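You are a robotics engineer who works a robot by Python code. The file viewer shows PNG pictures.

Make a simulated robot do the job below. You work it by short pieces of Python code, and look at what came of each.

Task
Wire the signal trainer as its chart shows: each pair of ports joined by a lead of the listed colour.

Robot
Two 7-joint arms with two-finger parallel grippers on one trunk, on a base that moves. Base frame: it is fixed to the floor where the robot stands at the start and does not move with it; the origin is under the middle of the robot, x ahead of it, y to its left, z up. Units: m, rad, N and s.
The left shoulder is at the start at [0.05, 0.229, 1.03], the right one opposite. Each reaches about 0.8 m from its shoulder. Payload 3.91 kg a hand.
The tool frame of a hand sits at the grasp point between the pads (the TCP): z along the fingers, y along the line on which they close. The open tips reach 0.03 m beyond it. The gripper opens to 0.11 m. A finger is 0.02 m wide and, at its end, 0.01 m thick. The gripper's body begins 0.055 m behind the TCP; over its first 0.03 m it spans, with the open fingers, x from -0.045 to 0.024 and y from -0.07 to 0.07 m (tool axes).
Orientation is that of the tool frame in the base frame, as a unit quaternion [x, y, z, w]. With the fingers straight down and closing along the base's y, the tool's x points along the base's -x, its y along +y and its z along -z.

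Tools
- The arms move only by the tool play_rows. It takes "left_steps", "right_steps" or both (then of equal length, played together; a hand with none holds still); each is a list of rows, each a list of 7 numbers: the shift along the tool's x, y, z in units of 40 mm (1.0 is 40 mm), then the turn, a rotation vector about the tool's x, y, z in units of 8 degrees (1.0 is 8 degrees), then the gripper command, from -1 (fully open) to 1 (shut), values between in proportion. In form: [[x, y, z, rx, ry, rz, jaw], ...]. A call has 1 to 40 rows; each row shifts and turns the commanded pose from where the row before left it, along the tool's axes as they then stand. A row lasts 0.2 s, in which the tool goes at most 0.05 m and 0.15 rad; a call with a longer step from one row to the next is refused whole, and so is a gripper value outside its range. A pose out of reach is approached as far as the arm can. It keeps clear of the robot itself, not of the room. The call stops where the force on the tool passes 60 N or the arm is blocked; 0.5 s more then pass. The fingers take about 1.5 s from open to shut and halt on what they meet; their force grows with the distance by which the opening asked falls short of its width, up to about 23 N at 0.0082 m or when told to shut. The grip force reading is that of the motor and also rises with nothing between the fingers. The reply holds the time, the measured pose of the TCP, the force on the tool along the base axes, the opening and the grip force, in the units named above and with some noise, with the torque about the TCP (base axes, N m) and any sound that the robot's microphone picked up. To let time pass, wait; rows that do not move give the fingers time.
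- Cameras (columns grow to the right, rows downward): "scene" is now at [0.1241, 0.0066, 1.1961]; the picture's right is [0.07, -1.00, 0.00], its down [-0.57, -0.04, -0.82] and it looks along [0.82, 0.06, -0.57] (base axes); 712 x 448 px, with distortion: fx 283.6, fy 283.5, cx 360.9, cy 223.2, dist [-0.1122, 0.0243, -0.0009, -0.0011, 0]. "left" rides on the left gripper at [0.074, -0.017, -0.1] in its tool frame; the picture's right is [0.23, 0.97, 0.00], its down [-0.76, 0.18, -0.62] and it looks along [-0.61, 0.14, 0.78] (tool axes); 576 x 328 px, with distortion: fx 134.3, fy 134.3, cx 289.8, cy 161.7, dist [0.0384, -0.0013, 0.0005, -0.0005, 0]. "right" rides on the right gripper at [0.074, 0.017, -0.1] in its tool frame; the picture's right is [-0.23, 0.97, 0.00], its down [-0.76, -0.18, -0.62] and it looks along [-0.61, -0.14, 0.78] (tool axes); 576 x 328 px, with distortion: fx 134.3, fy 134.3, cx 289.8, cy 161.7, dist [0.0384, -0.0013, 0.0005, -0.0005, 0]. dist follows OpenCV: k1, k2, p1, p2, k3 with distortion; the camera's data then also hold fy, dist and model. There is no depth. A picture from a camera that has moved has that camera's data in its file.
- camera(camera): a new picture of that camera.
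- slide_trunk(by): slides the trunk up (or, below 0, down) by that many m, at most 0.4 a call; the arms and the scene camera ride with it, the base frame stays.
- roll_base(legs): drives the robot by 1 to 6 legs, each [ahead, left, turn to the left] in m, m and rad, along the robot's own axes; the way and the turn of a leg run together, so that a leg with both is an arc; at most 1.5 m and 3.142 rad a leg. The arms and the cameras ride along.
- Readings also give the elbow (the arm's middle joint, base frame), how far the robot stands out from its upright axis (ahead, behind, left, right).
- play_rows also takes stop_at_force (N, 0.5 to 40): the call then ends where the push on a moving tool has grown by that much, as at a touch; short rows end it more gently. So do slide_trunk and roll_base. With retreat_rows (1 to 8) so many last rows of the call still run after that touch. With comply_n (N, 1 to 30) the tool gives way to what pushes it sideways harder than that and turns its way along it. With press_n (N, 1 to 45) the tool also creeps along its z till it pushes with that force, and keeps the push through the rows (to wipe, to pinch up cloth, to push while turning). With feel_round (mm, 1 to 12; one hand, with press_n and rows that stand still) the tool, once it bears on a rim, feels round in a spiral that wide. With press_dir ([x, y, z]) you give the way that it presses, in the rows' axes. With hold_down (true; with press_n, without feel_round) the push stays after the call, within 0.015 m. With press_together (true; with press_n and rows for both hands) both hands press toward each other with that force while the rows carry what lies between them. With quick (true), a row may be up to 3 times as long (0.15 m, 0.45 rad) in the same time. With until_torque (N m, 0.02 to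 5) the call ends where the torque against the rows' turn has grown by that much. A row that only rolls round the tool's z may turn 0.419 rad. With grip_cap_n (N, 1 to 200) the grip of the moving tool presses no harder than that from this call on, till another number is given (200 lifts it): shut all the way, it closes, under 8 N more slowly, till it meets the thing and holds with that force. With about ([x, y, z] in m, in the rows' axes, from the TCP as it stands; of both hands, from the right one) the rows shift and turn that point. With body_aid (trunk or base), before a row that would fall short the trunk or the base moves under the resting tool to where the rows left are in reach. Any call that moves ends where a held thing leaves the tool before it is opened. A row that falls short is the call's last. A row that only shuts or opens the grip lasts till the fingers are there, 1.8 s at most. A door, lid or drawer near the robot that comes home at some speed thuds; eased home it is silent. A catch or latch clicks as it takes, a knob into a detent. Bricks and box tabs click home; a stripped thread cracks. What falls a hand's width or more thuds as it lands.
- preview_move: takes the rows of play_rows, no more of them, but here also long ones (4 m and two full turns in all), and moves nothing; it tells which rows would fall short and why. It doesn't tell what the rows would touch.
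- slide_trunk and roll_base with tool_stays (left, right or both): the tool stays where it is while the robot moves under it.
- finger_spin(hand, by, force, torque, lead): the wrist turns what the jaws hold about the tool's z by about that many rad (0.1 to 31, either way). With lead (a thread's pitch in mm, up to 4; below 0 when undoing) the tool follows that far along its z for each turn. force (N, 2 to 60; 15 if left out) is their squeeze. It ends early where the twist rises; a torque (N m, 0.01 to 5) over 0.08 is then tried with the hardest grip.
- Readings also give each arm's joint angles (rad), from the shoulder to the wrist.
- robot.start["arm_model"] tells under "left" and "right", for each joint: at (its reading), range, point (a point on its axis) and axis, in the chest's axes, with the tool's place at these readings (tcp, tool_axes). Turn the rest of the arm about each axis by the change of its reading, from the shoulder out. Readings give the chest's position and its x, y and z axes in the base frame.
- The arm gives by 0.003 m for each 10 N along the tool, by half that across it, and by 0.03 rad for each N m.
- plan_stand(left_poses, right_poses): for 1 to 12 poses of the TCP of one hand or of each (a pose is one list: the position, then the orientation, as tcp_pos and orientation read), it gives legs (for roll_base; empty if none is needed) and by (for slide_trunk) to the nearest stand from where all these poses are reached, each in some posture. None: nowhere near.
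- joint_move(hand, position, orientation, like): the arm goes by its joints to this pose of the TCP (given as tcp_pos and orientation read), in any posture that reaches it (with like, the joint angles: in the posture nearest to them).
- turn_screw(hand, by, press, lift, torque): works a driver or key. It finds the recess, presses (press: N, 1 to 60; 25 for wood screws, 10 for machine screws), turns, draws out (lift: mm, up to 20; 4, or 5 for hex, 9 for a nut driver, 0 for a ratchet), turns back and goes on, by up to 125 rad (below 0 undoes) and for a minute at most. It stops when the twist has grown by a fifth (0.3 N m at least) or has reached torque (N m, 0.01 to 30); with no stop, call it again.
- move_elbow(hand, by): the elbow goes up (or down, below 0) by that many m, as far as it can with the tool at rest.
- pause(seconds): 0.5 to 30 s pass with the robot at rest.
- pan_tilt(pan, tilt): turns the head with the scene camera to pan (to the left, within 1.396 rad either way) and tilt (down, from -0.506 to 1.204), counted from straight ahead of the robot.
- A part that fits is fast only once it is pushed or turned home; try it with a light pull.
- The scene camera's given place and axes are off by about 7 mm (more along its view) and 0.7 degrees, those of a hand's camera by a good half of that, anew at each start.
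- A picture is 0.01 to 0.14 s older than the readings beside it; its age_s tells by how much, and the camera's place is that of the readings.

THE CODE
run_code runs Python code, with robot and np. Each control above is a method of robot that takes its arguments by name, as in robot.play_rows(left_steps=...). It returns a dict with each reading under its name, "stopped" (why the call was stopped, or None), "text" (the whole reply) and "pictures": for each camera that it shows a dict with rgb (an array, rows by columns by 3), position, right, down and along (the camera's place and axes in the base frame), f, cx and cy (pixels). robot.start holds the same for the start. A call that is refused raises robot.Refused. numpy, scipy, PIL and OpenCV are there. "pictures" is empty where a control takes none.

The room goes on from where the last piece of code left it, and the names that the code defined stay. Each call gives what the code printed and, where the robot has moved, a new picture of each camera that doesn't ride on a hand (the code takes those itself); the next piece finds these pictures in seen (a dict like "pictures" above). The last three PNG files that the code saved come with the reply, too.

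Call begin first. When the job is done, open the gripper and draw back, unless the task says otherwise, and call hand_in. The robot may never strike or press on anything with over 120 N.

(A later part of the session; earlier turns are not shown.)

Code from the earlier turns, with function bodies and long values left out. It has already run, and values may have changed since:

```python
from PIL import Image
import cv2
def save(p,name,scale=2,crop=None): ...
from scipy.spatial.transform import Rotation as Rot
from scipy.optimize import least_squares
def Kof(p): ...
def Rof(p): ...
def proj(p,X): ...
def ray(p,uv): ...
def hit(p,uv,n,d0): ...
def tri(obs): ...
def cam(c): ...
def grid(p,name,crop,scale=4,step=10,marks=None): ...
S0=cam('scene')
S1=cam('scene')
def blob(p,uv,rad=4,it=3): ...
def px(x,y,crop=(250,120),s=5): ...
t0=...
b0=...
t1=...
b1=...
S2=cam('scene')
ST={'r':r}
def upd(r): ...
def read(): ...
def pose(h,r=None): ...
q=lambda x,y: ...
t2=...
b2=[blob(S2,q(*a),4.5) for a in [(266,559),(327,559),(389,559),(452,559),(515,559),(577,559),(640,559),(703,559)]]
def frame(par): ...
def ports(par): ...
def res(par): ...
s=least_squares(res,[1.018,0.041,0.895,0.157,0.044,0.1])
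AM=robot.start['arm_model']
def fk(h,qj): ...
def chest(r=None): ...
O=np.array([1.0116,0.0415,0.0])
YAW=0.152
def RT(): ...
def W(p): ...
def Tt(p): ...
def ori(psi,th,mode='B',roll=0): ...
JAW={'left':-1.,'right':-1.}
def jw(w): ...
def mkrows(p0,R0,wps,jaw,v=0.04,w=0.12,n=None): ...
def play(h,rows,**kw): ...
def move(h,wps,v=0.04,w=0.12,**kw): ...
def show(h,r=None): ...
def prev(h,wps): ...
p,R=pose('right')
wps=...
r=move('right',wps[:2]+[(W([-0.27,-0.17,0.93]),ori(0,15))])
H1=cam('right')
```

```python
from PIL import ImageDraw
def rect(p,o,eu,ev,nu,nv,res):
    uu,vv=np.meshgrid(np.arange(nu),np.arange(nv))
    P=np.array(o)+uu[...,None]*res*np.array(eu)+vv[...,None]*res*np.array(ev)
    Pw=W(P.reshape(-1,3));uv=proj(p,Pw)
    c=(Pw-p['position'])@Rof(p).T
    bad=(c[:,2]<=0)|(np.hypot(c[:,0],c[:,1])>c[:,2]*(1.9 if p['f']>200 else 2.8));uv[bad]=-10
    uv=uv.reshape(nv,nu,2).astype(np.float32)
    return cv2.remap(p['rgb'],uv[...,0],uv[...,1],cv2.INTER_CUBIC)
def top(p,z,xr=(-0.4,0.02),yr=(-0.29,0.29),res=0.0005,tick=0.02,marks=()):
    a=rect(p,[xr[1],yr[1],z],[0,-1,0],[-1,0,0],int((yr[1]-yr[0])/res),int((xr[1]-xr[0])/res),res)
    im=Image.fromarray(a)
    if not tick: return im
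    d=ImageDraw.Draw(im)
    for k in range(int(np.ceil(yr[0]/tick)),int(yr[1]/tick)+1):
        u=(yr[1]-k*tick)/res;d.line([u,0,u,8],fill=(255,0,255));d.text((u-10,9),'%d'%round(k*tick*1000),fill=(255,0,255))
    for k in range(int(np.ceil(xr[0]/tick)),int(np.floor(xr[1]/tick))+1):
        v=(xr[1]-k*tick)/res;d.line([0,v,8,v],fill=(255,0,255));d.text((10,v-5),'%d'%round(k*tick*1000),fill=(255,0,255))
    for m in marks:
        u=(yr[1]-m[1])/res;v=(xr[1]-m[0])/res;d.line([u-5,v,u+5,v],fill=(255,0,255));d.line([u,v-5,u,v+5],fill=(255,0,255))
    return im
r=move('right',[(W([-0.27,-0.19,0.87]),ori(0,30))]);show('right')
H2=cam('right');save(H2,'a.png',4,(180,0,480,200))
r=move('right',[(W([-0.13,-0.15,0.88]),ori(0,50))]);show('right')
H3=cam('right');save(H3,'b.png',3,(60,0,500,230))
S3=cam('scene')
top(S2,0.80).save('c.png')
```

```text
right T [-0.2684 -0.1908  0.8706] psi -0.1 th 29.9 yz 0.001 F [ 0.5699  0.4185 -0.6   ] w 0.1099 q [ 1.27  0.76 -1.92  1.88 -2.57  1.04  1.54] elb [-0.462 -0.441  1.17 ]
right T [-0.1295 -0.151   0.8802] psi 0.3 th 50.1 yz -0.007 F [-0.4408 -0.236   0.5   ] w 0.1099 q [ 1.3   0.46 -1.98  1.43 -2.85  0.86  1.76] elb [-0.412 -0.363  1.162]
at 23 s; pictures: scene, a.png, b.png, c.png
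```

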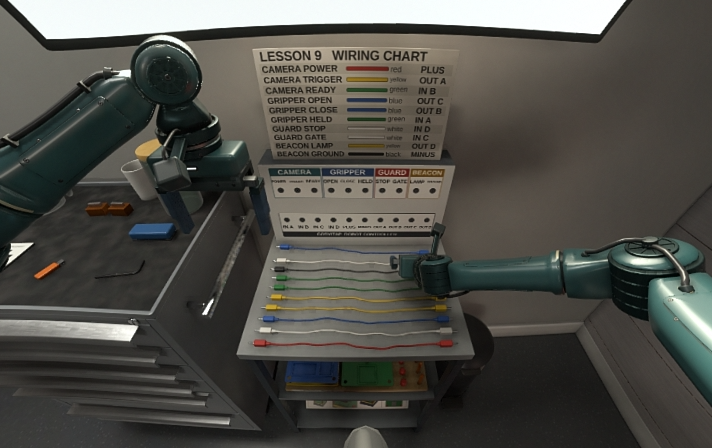

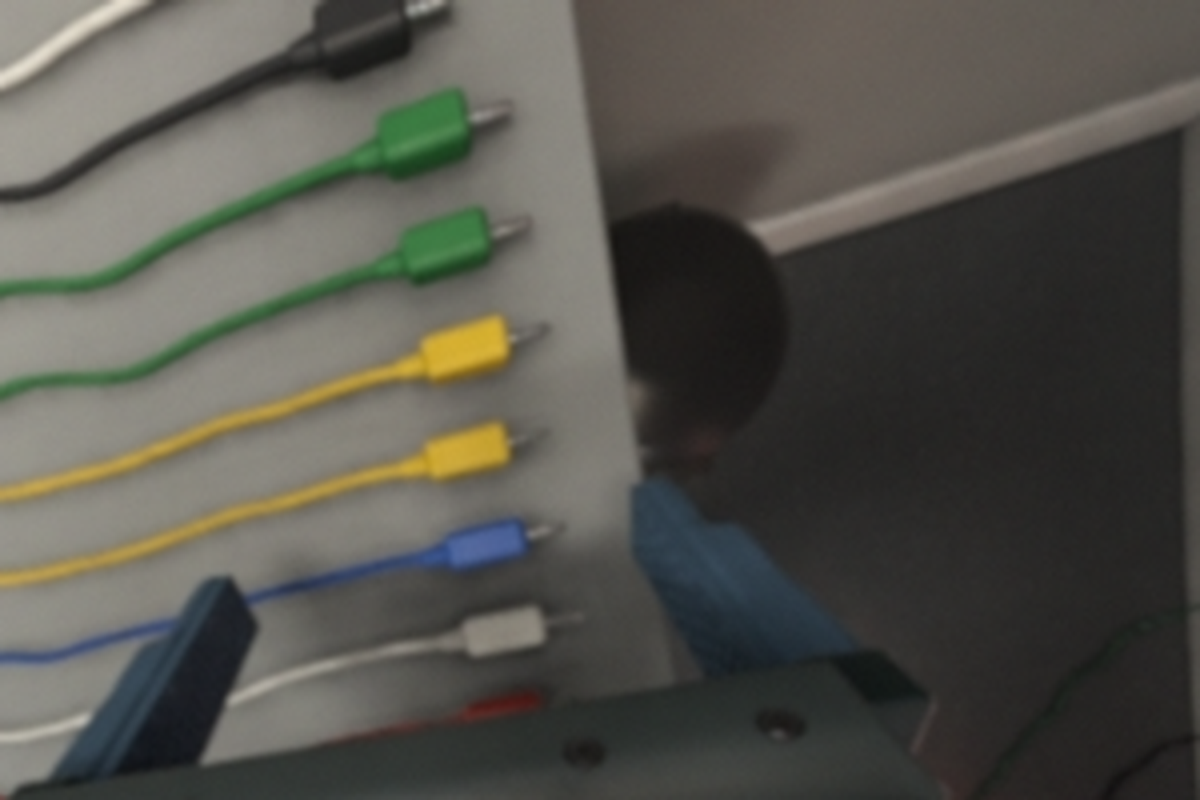

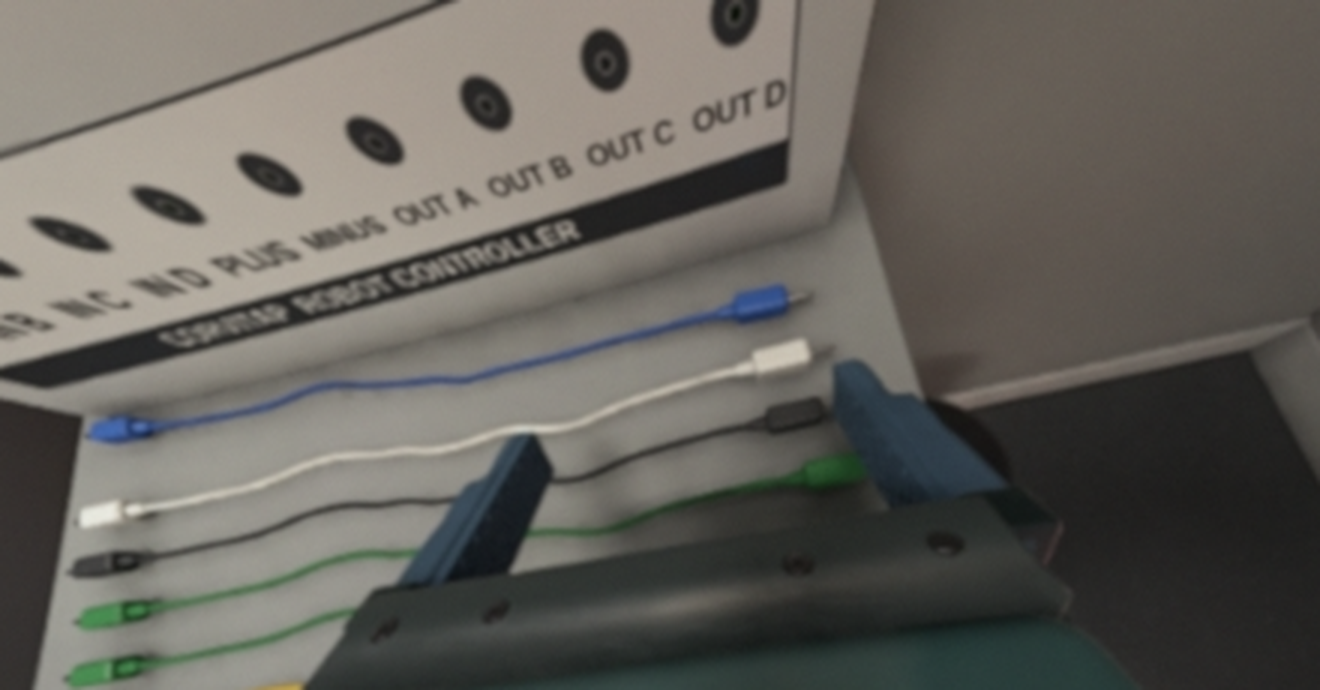

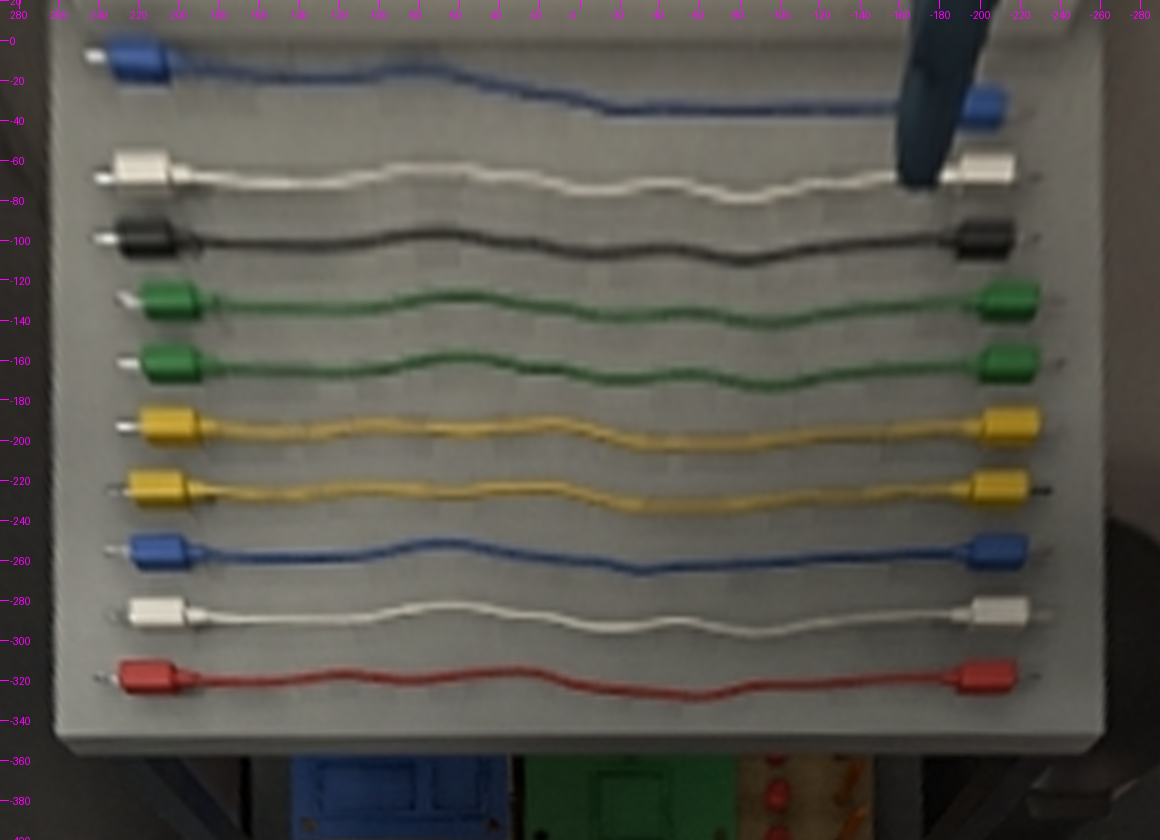

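```python
def ik(h,p,R,c,C,q0,elb=None,we=0.05):
    lo,hi=np.array(AM[h]['range']).T
    def f(qj):
        pp,RR,pts=fk(h,qj)
        e=[*(c+C@pp-p),*(0.2*Rot.from_matrix(R.T@C@RR).as_rotvec()),*(0.001*(qj-q0))]
        if elb is not None: e.append(we*((c+C@pts[3])[2]-elb))
        return e
    s=least_squares(f,np.clip(q0,lo+.03,hi-.03),bounds=(lo+.02,hi-.02))
    pts=fk(h,s.x)[2]
    return s.x,np.linalg.norm(s.fun[:6]),Tt(c+C@pts[3])
def tcp_from_tip(tip,R): return W(tip)-R[:,2]*0.03
for bx,bz in[(-0.68,1.2)]:
  c=W([bx,0,bz]);C=RT()
  for h,sg,q0 in[('right',-1,np.array([1.3,.5,-2,1.5,0.3,-.86,-1.38])),('left',1,np.array([1.3,.5,-2,1.5,-0.3,.86,1.38]))]:
    for tip,psi,th in[([-.32,.21*sg,.805],90*sg,50),([-.2,.21*sg,.805],90*sg,50),([-.1,.21*sg,.805],90*sg,50),([-.28,.17*sg,.86],45*sg,50),([-.25,.17*sg,.86],0,50),([-.01,.2*sg,.9],0,50),([-.01,-.02*sg,.9],0,50),([-.01,.2*sg,1.0],0,50),([-.01,-.154*sg,1.0],0,50)]:
        R=ori(psi,th);qq,e,el=ik(h,tcp_from_tip(tip,R),R,c,C,q0,elb=1.15,we=0.01)
        print(h,tip,psi,qq.round(2),round(e,4),el.round(2))
```

```text
right [-0.32, -0.21, 0.805] -90 [ 1.33  0.25 -2.13  1.66  1.23 -1.87  0.01] 0.0 [-0.34 -0.29  1.12]
right [-0.2, -0.21, 0.805] -90 [ 1.28  0.15 -2.01  1.15  1.11 -1.82 -0.42] 0.0 [-0.34 -0.26  1.1 ]
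right [-0.1, -0.21, 0.805] -90 [ 1.13 -0.24 -1.63  0.13  0.68 -1.58 -0.99] 0.0039 [-0.36 -0.13  1.07]
right [-0.28, -0.17, 0.86] -45 [ 1.35  0.35 -2.08  2.04  0.68 -1.95 -0.51] 0.0 [-0.34 -0.32  1.13]
right [-0.25, -0.17, 0.86] 0 [ 1.35  0.79 -2.16  2.26  0.03 -1.37 -1.17] 0.0 [-0.41 -0.44  1.14]
right [-0.01, -0.2, 0.9] 0 [ 1.45  0.63 -1.9   1.47  0.53 -0.78 -1.68] 0.0 [-0.37 -0.4   1.16]
right [-0.01, 0.02, 0.9] 0 [ 1.41  0.04 -1.88  1.11  0.61 -0.99 -1.58] 0.0 [-0.32 -0.22  1.15]
right [-0.01, -0.2, 1.0] 0 [ 1.5   0.71 -1.65  1.59  0.71 -0.97 -1.96] 0.0 [-0.38 -0.42  1.18]
right [-0.01, 0.154, 1.0] 0 [ 1.44 -0.38 -1.57  0.64  0.64 -1.11 -1.89] 0.0028 [-0.35 -0.1   1.16]
left [-0.32, 0.21, 0.805] 90 [ 1.18  0.34 -1.92  1.63 -2.09  1.99  2.98] 0.0158 [-0.36  0.31  1.08]
left [-0.2, 0.21, 0.805] 90 [ 1.53 -0.06 -2.55  1.15 -1.51  1.49  2.79] 0.0 [-0.32  0.2   1.17]
left [-0.1, 0.21, 0.805] 90 [ 1.18 -0.27 -2.53  0.14 -1.55  1.52  2.18] 0.0039 [-0.36  0.14  1.07]
left [-0.28, 0.17, 0.86] 45 [ 1.54  0.22 -2.27  2.04 -2.28  1.79  2.81] 0.0 [-0.32  0.28  1.18]
left [-0.25, 0.17, 0.86] 0 [ 1.74  0.43 -2.55  2.25 -2.84  1.33  2.37] 0.0193 [-0.35  0.35  1.23]
left [-0.01, 0.2, 0.9] 0 [ 1.46  0.63 -1.91  1.47 -2.61  0.78  1.47] 0.0 [-0.37  0.4   1.16]
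left [-0.01, -0.02, 0.9] 0 [ 1.58 -0.04 -2.18  1.11 -2.34  0.87  1.74] 0.0 [-0.32  0.2   1.19]
left [-0.01, 0.2, 1.0] 0 [ 1.56  0.71 -1.74  1.59 -2.4   0.94  1.23] 0.0 [-0.38  0.42  1.19]
left [-0.01, -0.154, 1.0] 0 [ 1.45 -0.38 -1.59  0.64 -2.48  1.1   1.26] 0.0029 [-0.35  0.1   1.17]
at 23 s; pictures: none, as the robot has not moved
```

```python
r=move('right',[(W([-0.27,-0.25,1.05]),ori(0,40))]);show('right')
c,C=chest();R=ori(0,40);p=W([-0.27,-0.25,1.08])
qq,e,el=ik('right',p,R,c,C,np.array([1.35,.79,-2,2,0.5,-1.3,-1.4]),elb=1.2,we=0.01);print(qq,e,el)
r=upd(robot.joint_move(hand='right',position=list(map(float,p)),orientation=list(map(float,Rot.from_matrix(R).as_quat())),like=list(map(float,qq))));show('right');print(r['stopped'])
r=move('right',[(W([-0.33,-0.33,0.95]),ori(0,0))]);show('right')
H4=cam('right');save(H4,'a.png',2.5)
```

```text
right T [-0.2683 -0.25    1.0512] psi -0.4 th 40.0 yz 0.003 F [-0.4711 -0.4337 -0.8   ] w 0.1099 q [ 1.79  1.08 -2.01  2.25 -2.36  1.12  1.42] elb [-0.529 -0.508  1.273]
[ 1.5027  1.1321 -1.5658  2.2626  0.8578 -1.2743 -1.8996] 8.133535296747988e-06 [-0.5375 -0.5131  1.2344]
right T [-0.2711 -0.2499  1.0803] psi 0.3 th 40.0 yz -0.004 F [ 0.3954 -0.0606  0.3   ] w 0.1099 q [ 1.48  1.13 -1.55  2.26  0.84 -1.27 -1.9 ] elb [-0.537 -0.512  1.235]
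None
right T [-0.3273 -0.331   0.9494] psi -4.5 th 0.2 yz 0.000 F [ 0.   0.  -0.1] w 0.1099 q [ 1.34  1.17 -1.64  1.91  1.38 -1.33 -2.37] elb [-0.552 -0.517  1.217]
at 32 s; pictures: scene, a.png
```

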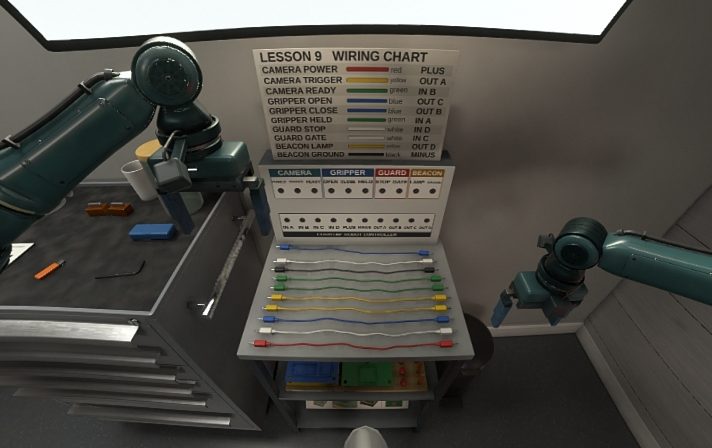

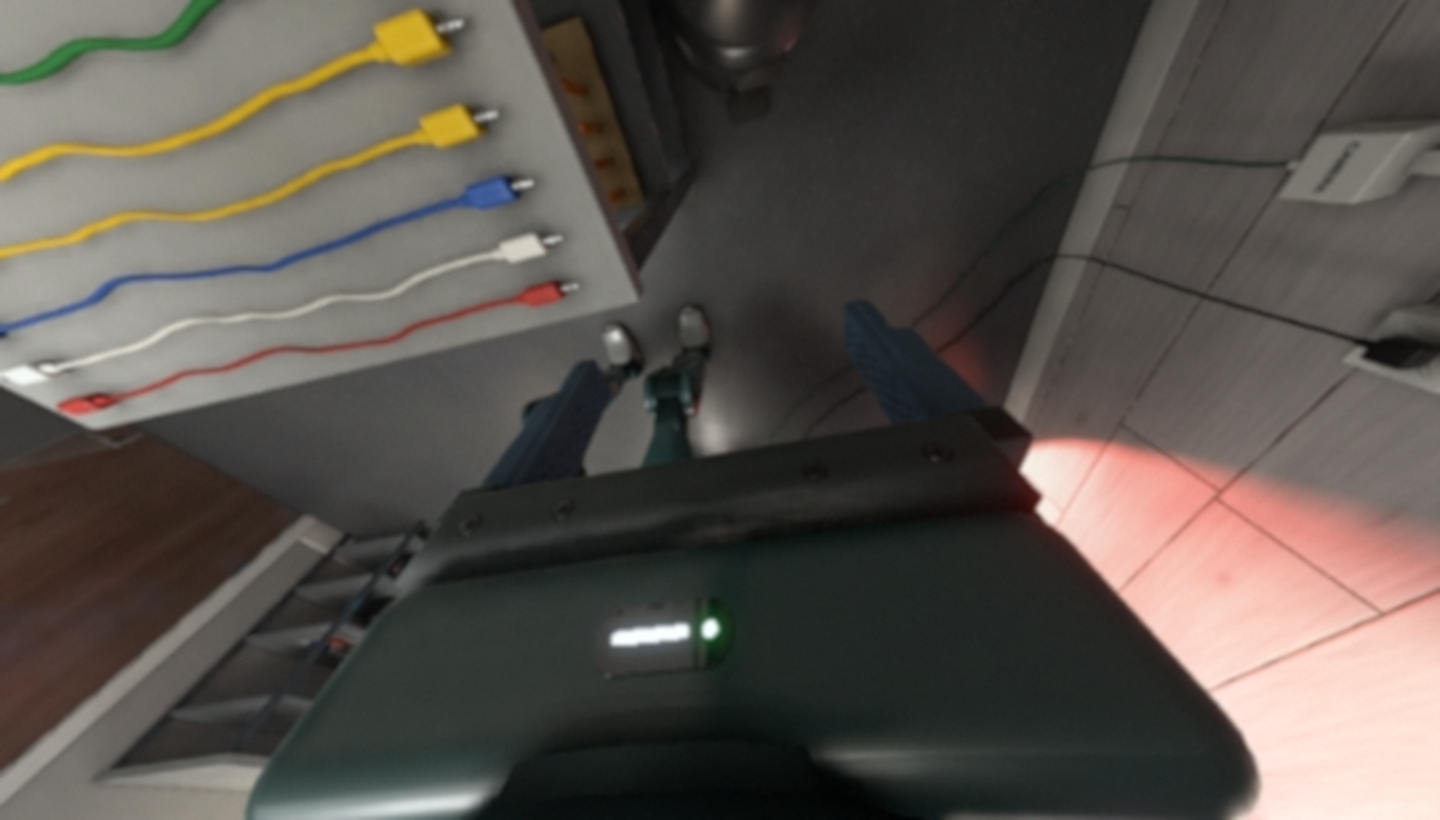

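```python
print(Tt(hit(H4,[[247,130],[277,123]],[0,0,1],0.02)), Tt(hit(H4,[[265,148]],[0,0,1],0.45)))
p,R=pose('left')
wps=[(W([-0.33,0.19,1.10]),R@Rot.from_rotvec([0,0,1.57]).as_matrix()),(W([-0.33,0.19,1.08]),ori(0,0)),(W([-0.30,0.17,1.08]),ori(0,30))]
print(prev('left',wps))
move('left',wps);show('left')
move('right',[(W([-0.30,-0.2,1.08]),ori(0,30))]);show('right')
r=upd(robot.slide_trunk(by=-0.05))
r=upd(robot.roll_base(legs=[[0.07,0.01,0]]));print(r['text'])
print(Tt(r['chest position']))
```

```text
[[-0.6432  0.1052  0.02  ]
 [-0.6416 -0.151   0.02  ]] [[-0.5957 -0.1323  0.45  ]]
every row is in reach
left T [-0.2998  0.1693  1.0806] psi -0.5 th 29.7 yz 0.002 F [ 0.7151 -0.6154 -0.3   ] w 0.1102 q [ 1.42  0.94 -1.39  2.26  1.03 -1.53 -1.85] elb [-0.489  0.452  1.217]
right T [-0.3008 -0.199   1.0807] psi -0.2 th 29.9 yz 0.001 F [0.456  0.3348 0.2   ] w 0.1099 q [ 1.5   0.96 -1.5   2.27  1.04 -1.47 -1.81] elb [-0.493 -0.481  1.237]
clock: 42.8
left_tcp_pos: [0.7575, 0.184, 1.0304]
left_orientation: [0.964, 0.07, 0.255, -0.019]
left_wrist_force: [-0.7, 0.3, -0.2]
left_moment: [0.02, 0.01, 0.01]
left_width: 0.1102
left_grip_force: 0.1
left_joint angles: [1.395, 0.937, -1.396, 2.258, 1.011, -1.518, -1.847]
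left_elbow: [0.5282, 0.4377, 1.1692]
right_tcp_pos: [0.8101, -0.1818, 1.0293]
right_orientation: [0.964, 0.074, 0.256, -0.019]
right_wrist_force: [-0.1, 0.2, -0.5]
right_moment: [0.0, -0.03, 0.0]
right_width: 0.1099
right_grip_force: 0.1
right_joint angles: [1.508, 0.96, -1.525, 2.269, 1.037, -1.459, -1.808]
right_elbow: [0.6654, -0.4875, 1.1915]
trunk travel left (down, up): [-0.421, 0.082]
robot x, y, heading: [0.3529, -0.0628, 0.153]
stands out: [0.469, 0.295, 0.53, 0.531]
chest position: [0.3522, -0.0623, 1.2015]
chest axes: [[0.9883, 0.1523, -0.0006], [-0.1523, 0.9883, -0.0001], [0.0006, 0.0002, 1.0]]
head pan, tilt: [0.0, 0.7]
[-0.6675 -0.0028  1.2015]
at 43 s; pictures: scene
```

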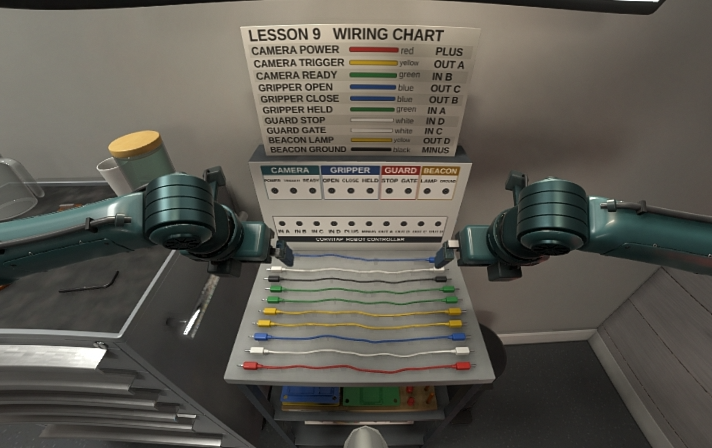

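```python
ZB=0.8979;GAP=0.1;PITCH=0.044
def port(n): return np.array([0,(4.5-int(n[1]))*PITCH,ZB+(GAP if n[0]=='T' else 0)])
NAMES=['T%d'%i for i in range(10)]+['B%d'%i for i in range(10)]
def det_port(p,n,search=0.009,res=0.00025,minpx=4.5):
    c=port(n);uv=proj(p,W(c))[0];Hh,Ww=p['rgb'].shape[:2]
    if (W(c)-p['position'])@p['along']<0.02: return None
    ring=proj(p,W(c+0.013*np.array([[0,1,0],[0,-1,0],[0,0,1],[0,0,-1]])))
    if ring.min()<1 or ring[:,0].max()>Ww-2 or ring[:,1].max()>Hh-2: return None
    J=np.c_[ring[0]-ring[1],ring[2]-ring[3]]*17/26
    if np.linalg.svd(J)[1][1]<minpx: return None
    hw=search+0.0125;N=int(2*hw/res)+1
    g=rect(p,c+[0,hw,hw],[0,-1,0],[0,0,-1],N,N,res).astype(np.float32).mean(2)
    M=int(0.025/res)|1;yy,xx=(np.mgrid[:M,:M]-M//2)*res;rr=np.hypot(xx,yy)
    tp=cv2.GaussianBlur((rr>0.0083).astype(np.float32),(0,0),0.001/res)
    m=cv2.matchTemplate(g,tp,cv2.TM_CCOEFF_NORMED);j,i=np.unravel_index(m.argmax(),m.shape)
    if m.max()<0.8 or min(i,j)==0 or max(i,j)>=m.shape[0]-1: return None
    di=.5*(m[j,i-1]-m[j,i+1])/(m[j,i-1]-2*m[j,i]+m[j,i+1]);dj=.5*(m[j-1,i]-m[j+1,i])/(m[j-1,i]-2*m[j,i]+m[j+1,i])
    X=c+[0,hw-(i+di+M//2)*res,hw-(j+dj+M//2)*res]
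    return proj(p,W(X))[0],X,float(m.max())
CAL={'left':[],'right':[]}
def tipmove(h,tip,R,**kw): return move(h,[(tcp_from_tip(tip,R),R)],**kw)
for h,sg in[('right',-1),('left',1)]:
    for tip,psi,th in[([-.12,.16*sg,.93],0,55),([-.05,.15*sg,.90],0,50),([-.04,.04*sg,.90],0,50),([-.04,.08*sg,1.0],0,50),([-.10,.05*sg,.95],-20*sg,70),([-.15,.13*sg,.95],15*sg,70),([-.08,.13*sg,.92],25*sg,55)]:
        tipmove(h,tip,ori(psi,th));read();p=cam(h);CAL[h].append(p)
        D={n:det_port(p,n) for n in NAMES};D={n:d for n,d in D.items() if d};p['D']=D
        print(h,tip,len(D),np.mean([d[1]-port(n) for n,d in D.items()],0)*1000 if D else '')
    tipmove(h,[-.22,.2*sg,1.0],ori(0,40));show(h)
grid(CAL['right'][1],'a.png',(0,0,576,328),2.2,0,[d[0] for d in CAL['right'][1]['D'].values()])
grid(CAL['left'][4],'b.png',(0,0,576,328),2.2,0,[d[0] for d in CAL['left'][4]['D'].values()])
```

```text
right [-0.12, -0.16, 0.93] 10 [0.    1.78  5.362]
right [-0.05, -0.15, 0.9] 0 
right [-0.04, -0.04, 0.9] 3 [ 0.     -2.5109  7.8557]
right [-0.04, -0.08, 1.0] 0 
right [-0.1, -0.05, 0.95] 10 [0.     5.8689 3.9126]
right [-0.15, -0.13, 0.95] 15 [0.     2.1996 3.9491]
right [-0.08, -0.13, 0.92] 5 [ 0.     -3.4984  6.1108]
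right T [-0.2399 -0.2018  1.0237] psi 0.2 th 40.1 yz -0.001 F [0.0071 0.7071 0.3   ] w 0.1099 q [ 1.13  1.02 -1.24  2.4   0.71 -1.52 -1.84] elb [-0.453 -0.487  1.134]
left [-0.12, 0.16, 0.93] 3 [0.     7.9197 3.4714]
left [-0.05, 0.15, 0.9] 3 [0.     6.8992 4.9705]
left [-0.04, 0.04, 0.9] 5 [0.     4.252  3.8143]
left [-0.04, 0.08, 1.0] 4 [0.     6.1263 4.57  ]
left [-0.1, 0.05, 0.95] 6 [0.     6.197  3.7284]
left [-0.15, 0.13, 0.95] 9 [0.     7.1131 2.8306]
left [-0.08, 0.13, 0.92] 5 [0.     7.479  2.5299]
left T [-0.2397  0.2011  1.0249] psi 0.2 th 40.4 yz -0.004 F [ 0.0383 -0.4105  0.2   ] w 0.1102 q [ 1.02  1.01 -1.1   2.4   0.69 -1.55 -1.91] elb [-0.46   0.481  1.115]
at 70 s; pictures: scene, a.png, b.png
```

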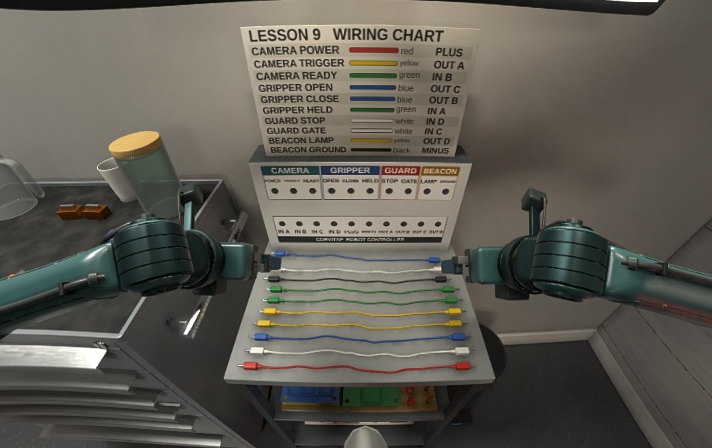

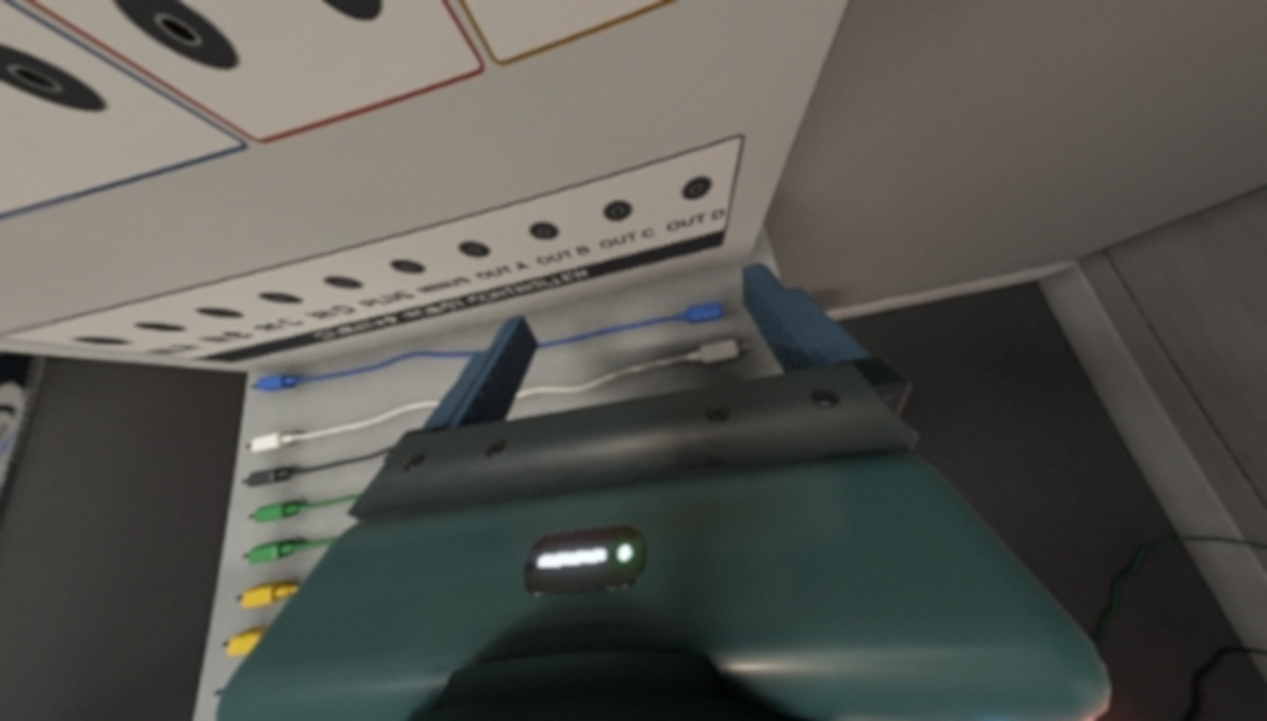

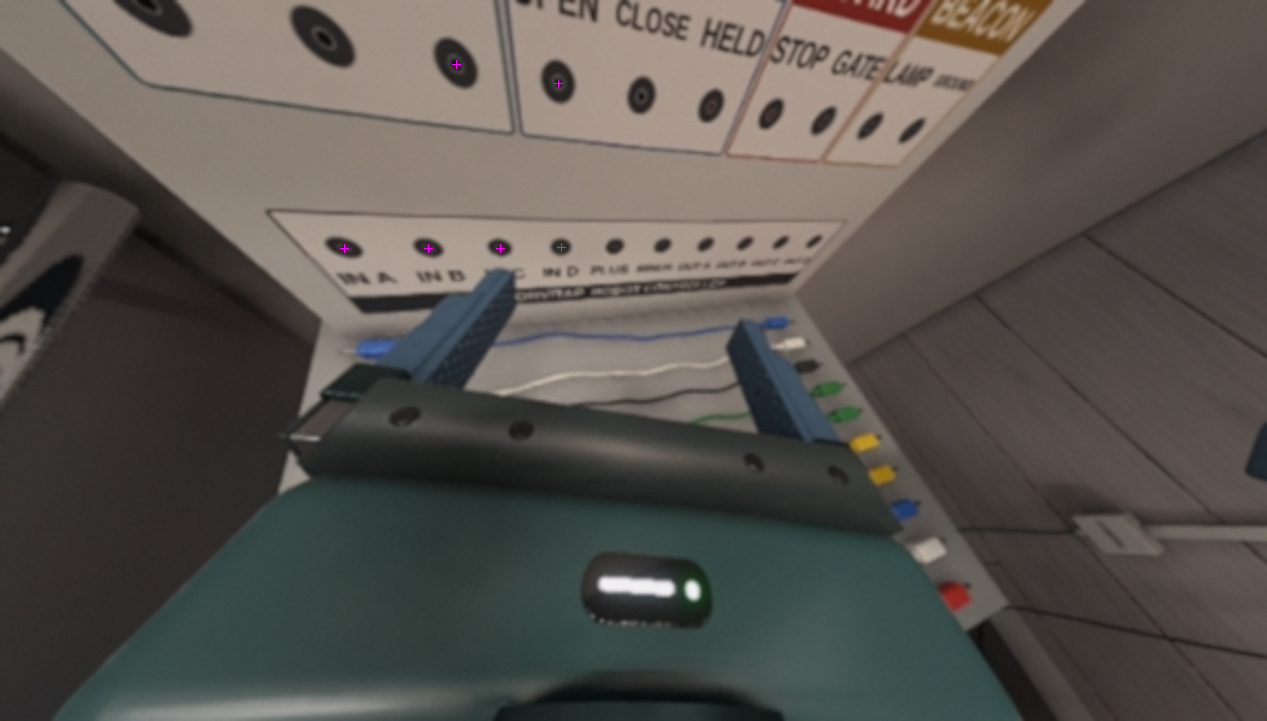

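```python
CC={'left':np.zeros(6),'right':np.zeros(6),'scene':np.zeros(6)}
def corr(p,c,dw=None):
    raw=p.get('raw') or {k:np.array(p[k],float) for k in('position','right','down','along')}
    R=np.array([raw['right'],raw['down'],raw['along']]).T
    U,_,Vt=np.linalg.svd(R);R=U@Vt
    pos=raw['position']+R@c[3:];R=R@Rot.from_rotvec(c[:3]).as_matrix()
    if dw is not None:
        pos=pos+dw[3:];R=Rot.from_rotvec(dw[:3]).as_matrix()@R
    o=dict(p);o.update(raw=raw,position=pos,right=R[:,0],down=R[:,1],along=R[:,2]);return o
SC=[cam('scene')]
def bundle():
    global O,YAW,ZB,GAP,PITCH
    ims=[(h,p) for h in CAL for p in CAL[h] if p['D']]+[('scene',p) for p in SC]
    def unpack(x):
        global O,YAW,ZB,GAP,PITCH
        O=np.array([x[0],x[1],0]);ZB=x[2];YAW=x[3];GAP=x[4];PITCH=x[5]
        CC['left']=x[6:12];CC['right']=x[12:18];CC['scene']=x[18:24]
    def f(x):
        unpack(x);e=[]
        for k,(h,p) in enumerate(ims):
            dw=x[24+6*k:30+6*k];pc=corr(p,CC[h],dw);ns=list(p['D'])
            e+=list((proj(pc,W([port(n) for n in ns]))-[p['D'][n][0] for n in ns]).ravel()/0.25)
            e+=list(dw/np.array([.003]*3+[.001]*3))
        for h in CC:e+=list(CC[h]/np.array([.007]*3+[.003]*3)/(2 if h=='scene' else 1))
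        return np.array(e)
    x0=np.r_[O[:2],ZB,YAW,GAP,PITCH,CC['left'],CC['right'],CC['scene'],np.zeros(6*len(ims))]
    s=least_squares(f,x0,x_scale=0.001);unpack(s.x)
    sd=np.sqrt(np.diag(np.linalg.inv(s.jac.T@s.jac)))
    print('panel',s.x[:6],'sd',sd[:6],'rms',s.fun.std());print(CC,sd[6:12]);print((s.x[24:].reshape(-1,6)*1000).round(1))
def redetect(search=0.012):
    for h,L in list(CAL.items())+[('scene',SC)]:
        for p in L:
            pc=corr(p,CC[h]);D={n:det_port(pc,n,search) for n in NAMES};p['D']={n:d for n,d in D.items() if d}
        print(h,[len(p['D']) for p in L])
redetect(0.016);bundle();redetect(0.008);bundle()
```

```text
left [10, 5, 7, 6, 12, 18, 10]
right [11, 6, 7, 6, 15, 19, 12]
scene [20]
panel [1.0162 0.0467 0.8983 0.1671 0.0998 0.044 ] sd [0.0012 0.0012 0.0015 0.0029 0.0004 0.0002] rms 0.5087772276896239
{'left': array([-0.0049, -0.0038, -0.0008,  0.0034,  0.0001, -0.0012]), 'right': array([ 0.0014,  0.0033,  0.0024,  0.0041,  0.003 , -0.0035]), 'scene': array([-0.0047, -0.0036, -0.0114, -0.001 , -0.0079,  0.0036])} [0.0021 0.0017 0.0029 0.0012 0.0012 0.0015]
[[ 1.5  2.9  1.5  0.8 -0.9  0.4]
 [ 0.8  0.5  0.6 -0.1  0.4 -0.3]
 [-0.5 -1.5  0.3  0.1  1.   1.2]
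 [-0.9 -0.3  0.8  0.2 -0.2 -0. ]
 [-1.9 -0.9 -0.9 -1.  -0.2  0.3]
 [ 0.3  0.2  0.5 -0.2 -0.  -0.9]
 [ 0.2  1.2 -2.9  0.3  0.1 -0.7]
 [ 0.5  0.6 -0.8 -0.  -0.2  0.4]
 [ 0.2  0.3  0.  -0.2  0.2 -0.1]
 [-0.8 -1.2  0.7  0.4  0.2  0.5]
 [-0.6  0.5  0.7 -0.3 -0.1 -0.2]
 [ 0.4 -0.3 -0.3  0.5 -0.2 -0.9]
 [ 0.2 -0.8  0.1 -0.9 -0.2  0.8]
 [ 0.2  0.8 -0.8  0.2  0.2 -0.6]
 [-0.3  0.2  0.5  0.2  0.1  0.1]]
left [10, 6, 10, 8, 16, 19, 13]
right [11, 7, 9, 8, 16, 19, 13]
scene [20]
panel [1.016  0.0466 0.8984 0.1669 0.0998 0.044 ] sd [0.0012 0.0012 0.0014 0.0028 0.0004 0.0002] rms 0.4958867568935701
{'left': array([-0.0033, -0.0023, -0.0004,  0.0031,  0.0005, -0.0009]), 'right': array([ 0.0005,  0.0039,  0.0026,  0.0039,  0.003 , -0.0036]), 'scene': array([-0.0049, -0.0035, -0.0112, -0.001 , -0.008 ,  0.0038])} [0.0018 0.0016 0.0028 0.0012 0.0012 0.0015]
[[-0.2  0.4  0.1  0.8 -0.4 -0.7]
 [ 1.1  0.5  0.3 -0.1  0.4 -0.3]
 [-0.8 -0.9 -0.1  0.1  1.1  1.6]
 [-0.5 -0.4  0.8  0.2 -0.3  0.1]
 [-1.  -0.6 -0.8 -1.2 -0.3  0.5]
 [ 0.5  1.   0.9 -0.1 -0.1 -0.8]
 [ 0.1  1.4 -1.1  0.4 -0.2 -0.6]
 [ 0.8  0.3 -0.9 -0.1 -0.2  0.4]
 [ 0.1  0.4 -0.2 -0.2  0.2 -0.1]
 [-0.7 -1.   0.3  0.4  0.2  0.4]
 [-0.4  0.7  0.7 -0.4 -0.2 -0.2]
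 [ 1.  -0.5 -0.1  0.5 -0.2 -1. ]
 [ 0.3 -1.1  0.2 -0.9 -0.2  0.8]
 [-0.9  2.  -0.2  0.4  0.1 -0.2]
 [-0.3  0.2  0.5  0.2  0.1  0.1]]
at 70 s; pictures: none, as the robot has not moved
```

```python
def cc(h): return corr(cam(h),CC[h])
def grip(h,w,**kw):
    JAW[h]=jw(w);return upd(robot.play_rows(**{h+'_steps':[[0,0,0,0,0,0,JAW[h]]]},**kw))
grip('left',0.022);grip('right',0.022)
R=ori(90,50)
wps=[(tcp_from_tip([-.27,.2,.92],ori(45,45)),ori(45,45)),(tcp_from_tip([-.318,.205,.86],R),R)]
print(prev('left',wps))
move('left',wps);show('left');read()
L1=cc('left');save(L1,'a.png',4,(150,20,450,200))
Sx=cc('scene')
top(L1,0.811,(-0.36,-0.16),(0.1,0.29),0.0002,0.01).save('b.png')
```

```text
every row is in reach
left T [-0.3188  0.1805  0.8777] psi 90.4 th 50.2 yz -0.008 F [-0.4764  0.1817 -0.4   ] w 0.0226 q [ 1.44  0.28 -2.09  1.8   1.35 -1.94  0.06] elb [-0.32   0.297  1.15 ]
at 77 s; pictures: scene, a.png, b.png
```

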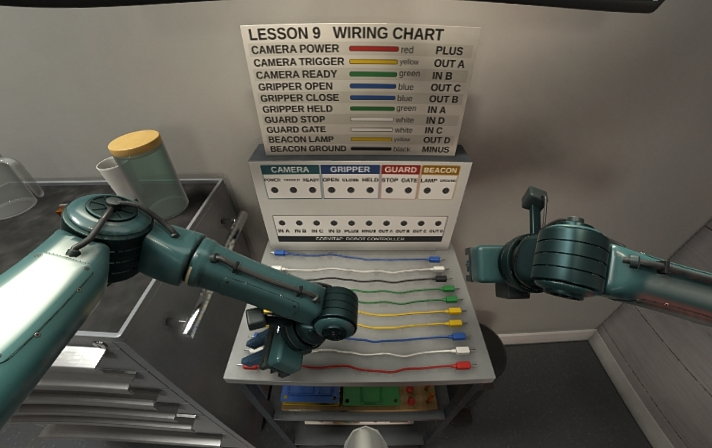

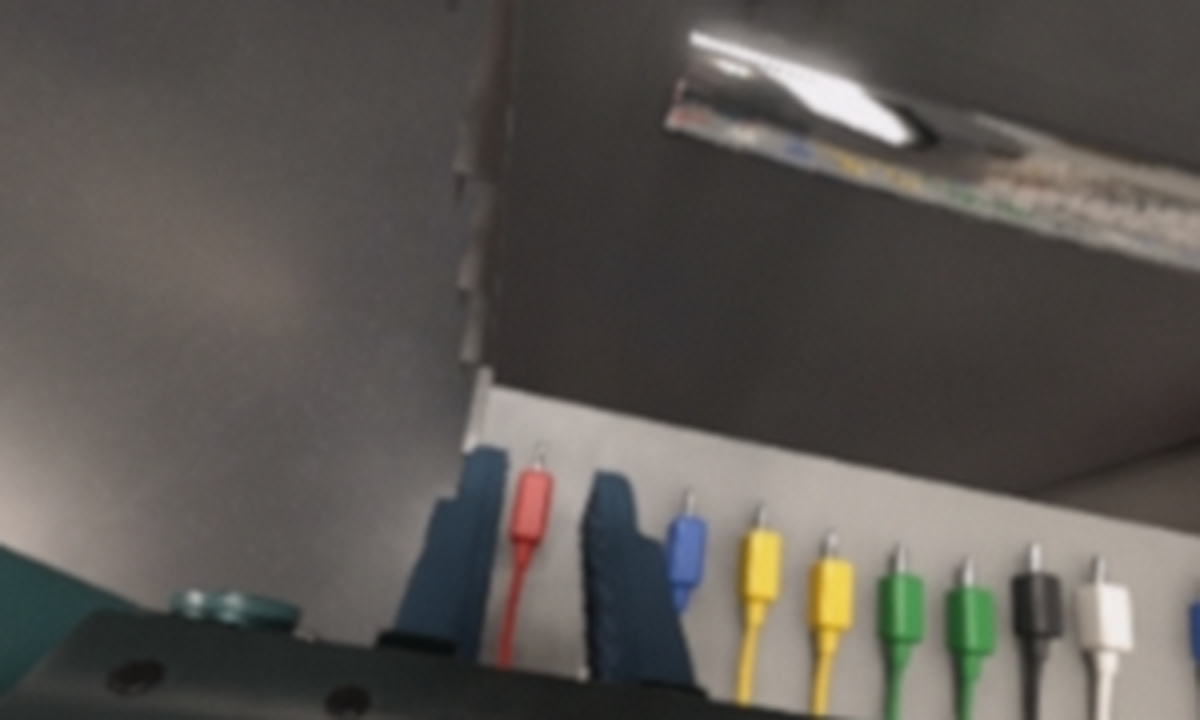

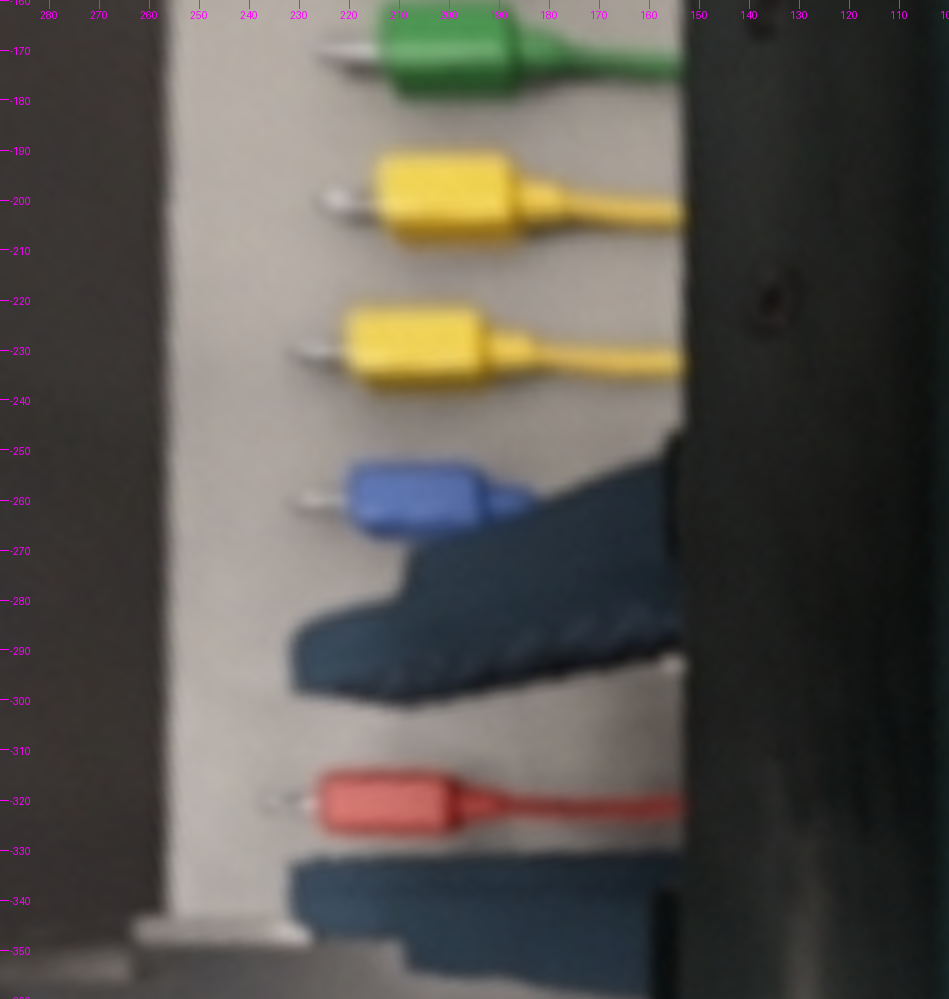

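```python
def tool2w(h,p,pts):
    pos,R=pose(h,p['rd']);return pos+np.atleast_2d(pts)@R.T
def fingerpts(w):
    return np.array([[x,s*(w/2+t),0.03] for x in(-.01,.01) for s in(-1,1) for t in(0,.01)])
grid(L1,'a.png',(240,110,360,200),9,10,proj(L1,tool2w('left',L1,fingerpts(0.0226))))
pos,R=pose('left',L1['rd']);print((L1['raw']['position']-pos)@R,(L1['position']-pos)@R)
top(SC[0] and corr(SC[0],CC['scene']),0.811,(-0.36,-0.16),(0.1,0.29),0.0002,0.01).save('b.png')
top(corr(CAL['left'][5],CC['left']),0.811,(-0.2,0.0),(0.1,0.29),0.0002,0.01).save('c.png')
```

```text
Traceback (most recent call last):
  File "code17", line 6, in <module>
    grid(L1,'a.png',(240,110,360,200),9,10,proj(L1,tool2w('left',L1,fingerpts(0.0226))))
                                                   ~~~~~~^^^^^^^^^^^^^^^^^^^^^^^^^^^^^
  File "code17", line 3, in tool2w
    pos,R=pose(h,p['rd']);return pos+np.atleast_2d(pts)@R.T
          ~~~~^^^^^^^^^^^
  File "code7", line 9, in pose
    return np.array(r[h+'_tcp_pos'],float),Rot.from_quat(r[h+'_orientation']).as_matrix()
                    ~^^^^^^^^^^^^^^
KeyError: 'left_tcp_pos'
at 77 s; pictures: none, as the robot has not moved
```

```python
print(L1['rd'])
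def cam(c):
    r=robot.camera(camera=c); p=r['pictures'][c]; p['rd']={k:v for k,v in ST['r'].items() if k not in('pictures','text')}
    return p
for i in range(4):
    if i>=2: read()
    p=cam('left');pos,R=pose('left');print(pos,p['position'],(p['position']-pos)@R,(Rof(p)@R).ravel())
L1=cc('left')
grid(L1,'a.png',(240,110,360,200),9,10,proj(L1,tool2w('left',L1,fingerpts(0.0226))))
top(corr(SC[0],CC['scene']),0.811,(-0.36,-0.16),(0.1,0.29),0.0002,0.01).save('b.png')
```

```text
{'stopped': None, 'taken': ''}
[0.6715 0.1717 0.8777] [0.6608 0.1399 0.9994] [ 0.0744 -0.0171 -0.1005] [ 0.2262  0.9741 -0.0018 -0.7615  0.1757 -0.624  -0.6075  0.1426  0.7815]
[0.6715 0.1717 0.8777] [0.6608 0.1399 0.9994] [ 0.0744 -0.0171 -0.1005] [ 0.2262  0.9741 -0.0018 -0.7615  0.1757 -0.624  -0.6075  0.1426  0.7815]
[0.6715 0.1717 0.8777] [0.6608 0.1399 0.9994] [ 0.0743 -0.017  -0.1006] [ 0.2264  0.974  -0.0004 -0.7618  0.177  -0.623  -0.6068  0.1414  0.7822]
[0.6716 0.1717 0.8777] [0.6608 0.1399 0.9995] [ 0.0744 -0.0171 -0.1007] [ 0.2267  0.9739 -0.0005 -0.7619  0.177  -0.623  -0.6068  0.1415  0.7821]
at 78 s; pictures: scene, a.png, b.png
```

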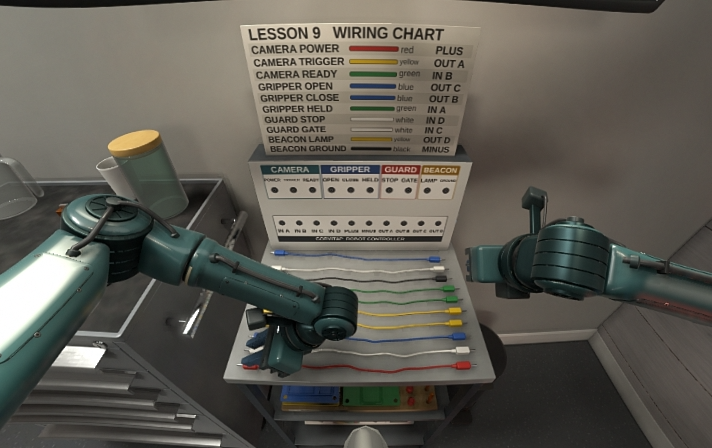

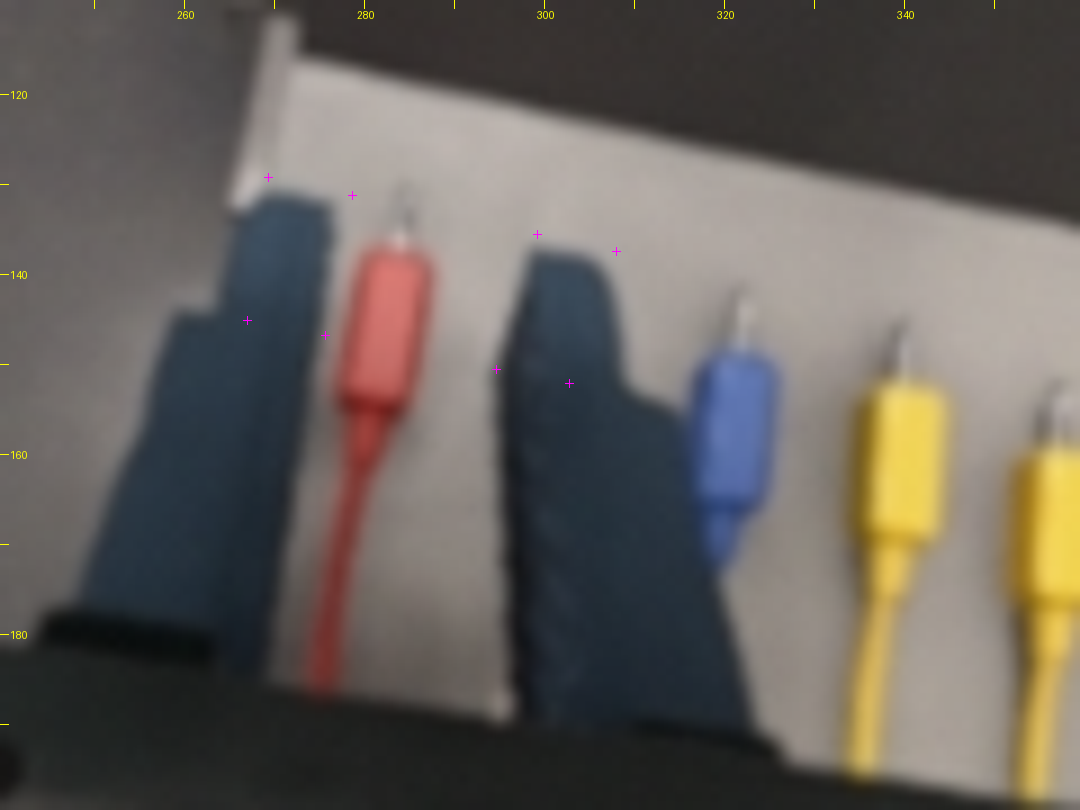

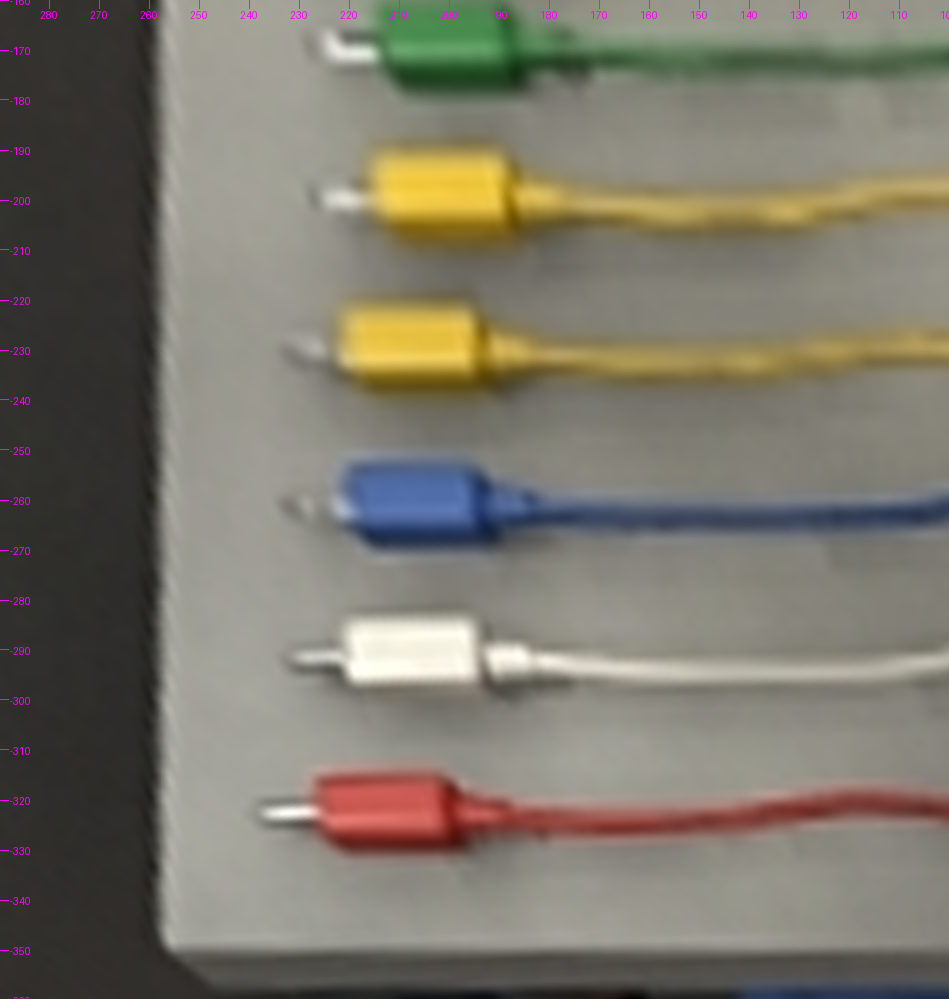

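```python
def toolrect(h,p,o,eu,ev,nu,nv,res):
    pos,R=pose(h,p['rd']);M=RT().T@R
    return rect(p,Tt(pos+R@np.array(o)),M@np.array(eu,float),M@np.array(ev,float),nu,nv,res)
ims=[]
for h in['left','right']:
    ps=[cc(h) for _ in range(3)]
    a=np.mean([toolrect(h,p,[.01,-.04,.045],[0,1,0],[0,0,-1],400,400,.0002) for p in ps],0)
    im=Image.fromarray(np.clip(a*1.8,0,255).astype(np.uint8));d=ImageDraw.Draw(im);w=ST['r'][h+'_width']
    for y in(-w/2,w/2):
        for v in range(0,400,20): d.line([200+y/.0002,v,200+y/.0002,v+4],fill=(255,0,255))
    d.line([0,75,400,75],fill=(255,0,255));ims.append(np.array(im))
    print(h,w)
Image.fromarray(np.hstack(ims)).resize((1400,700),Image.BICUBIC).save('a.png')
```

```text
left 0.0226
right 0.0223
at 78 s; pictures: a.png
```

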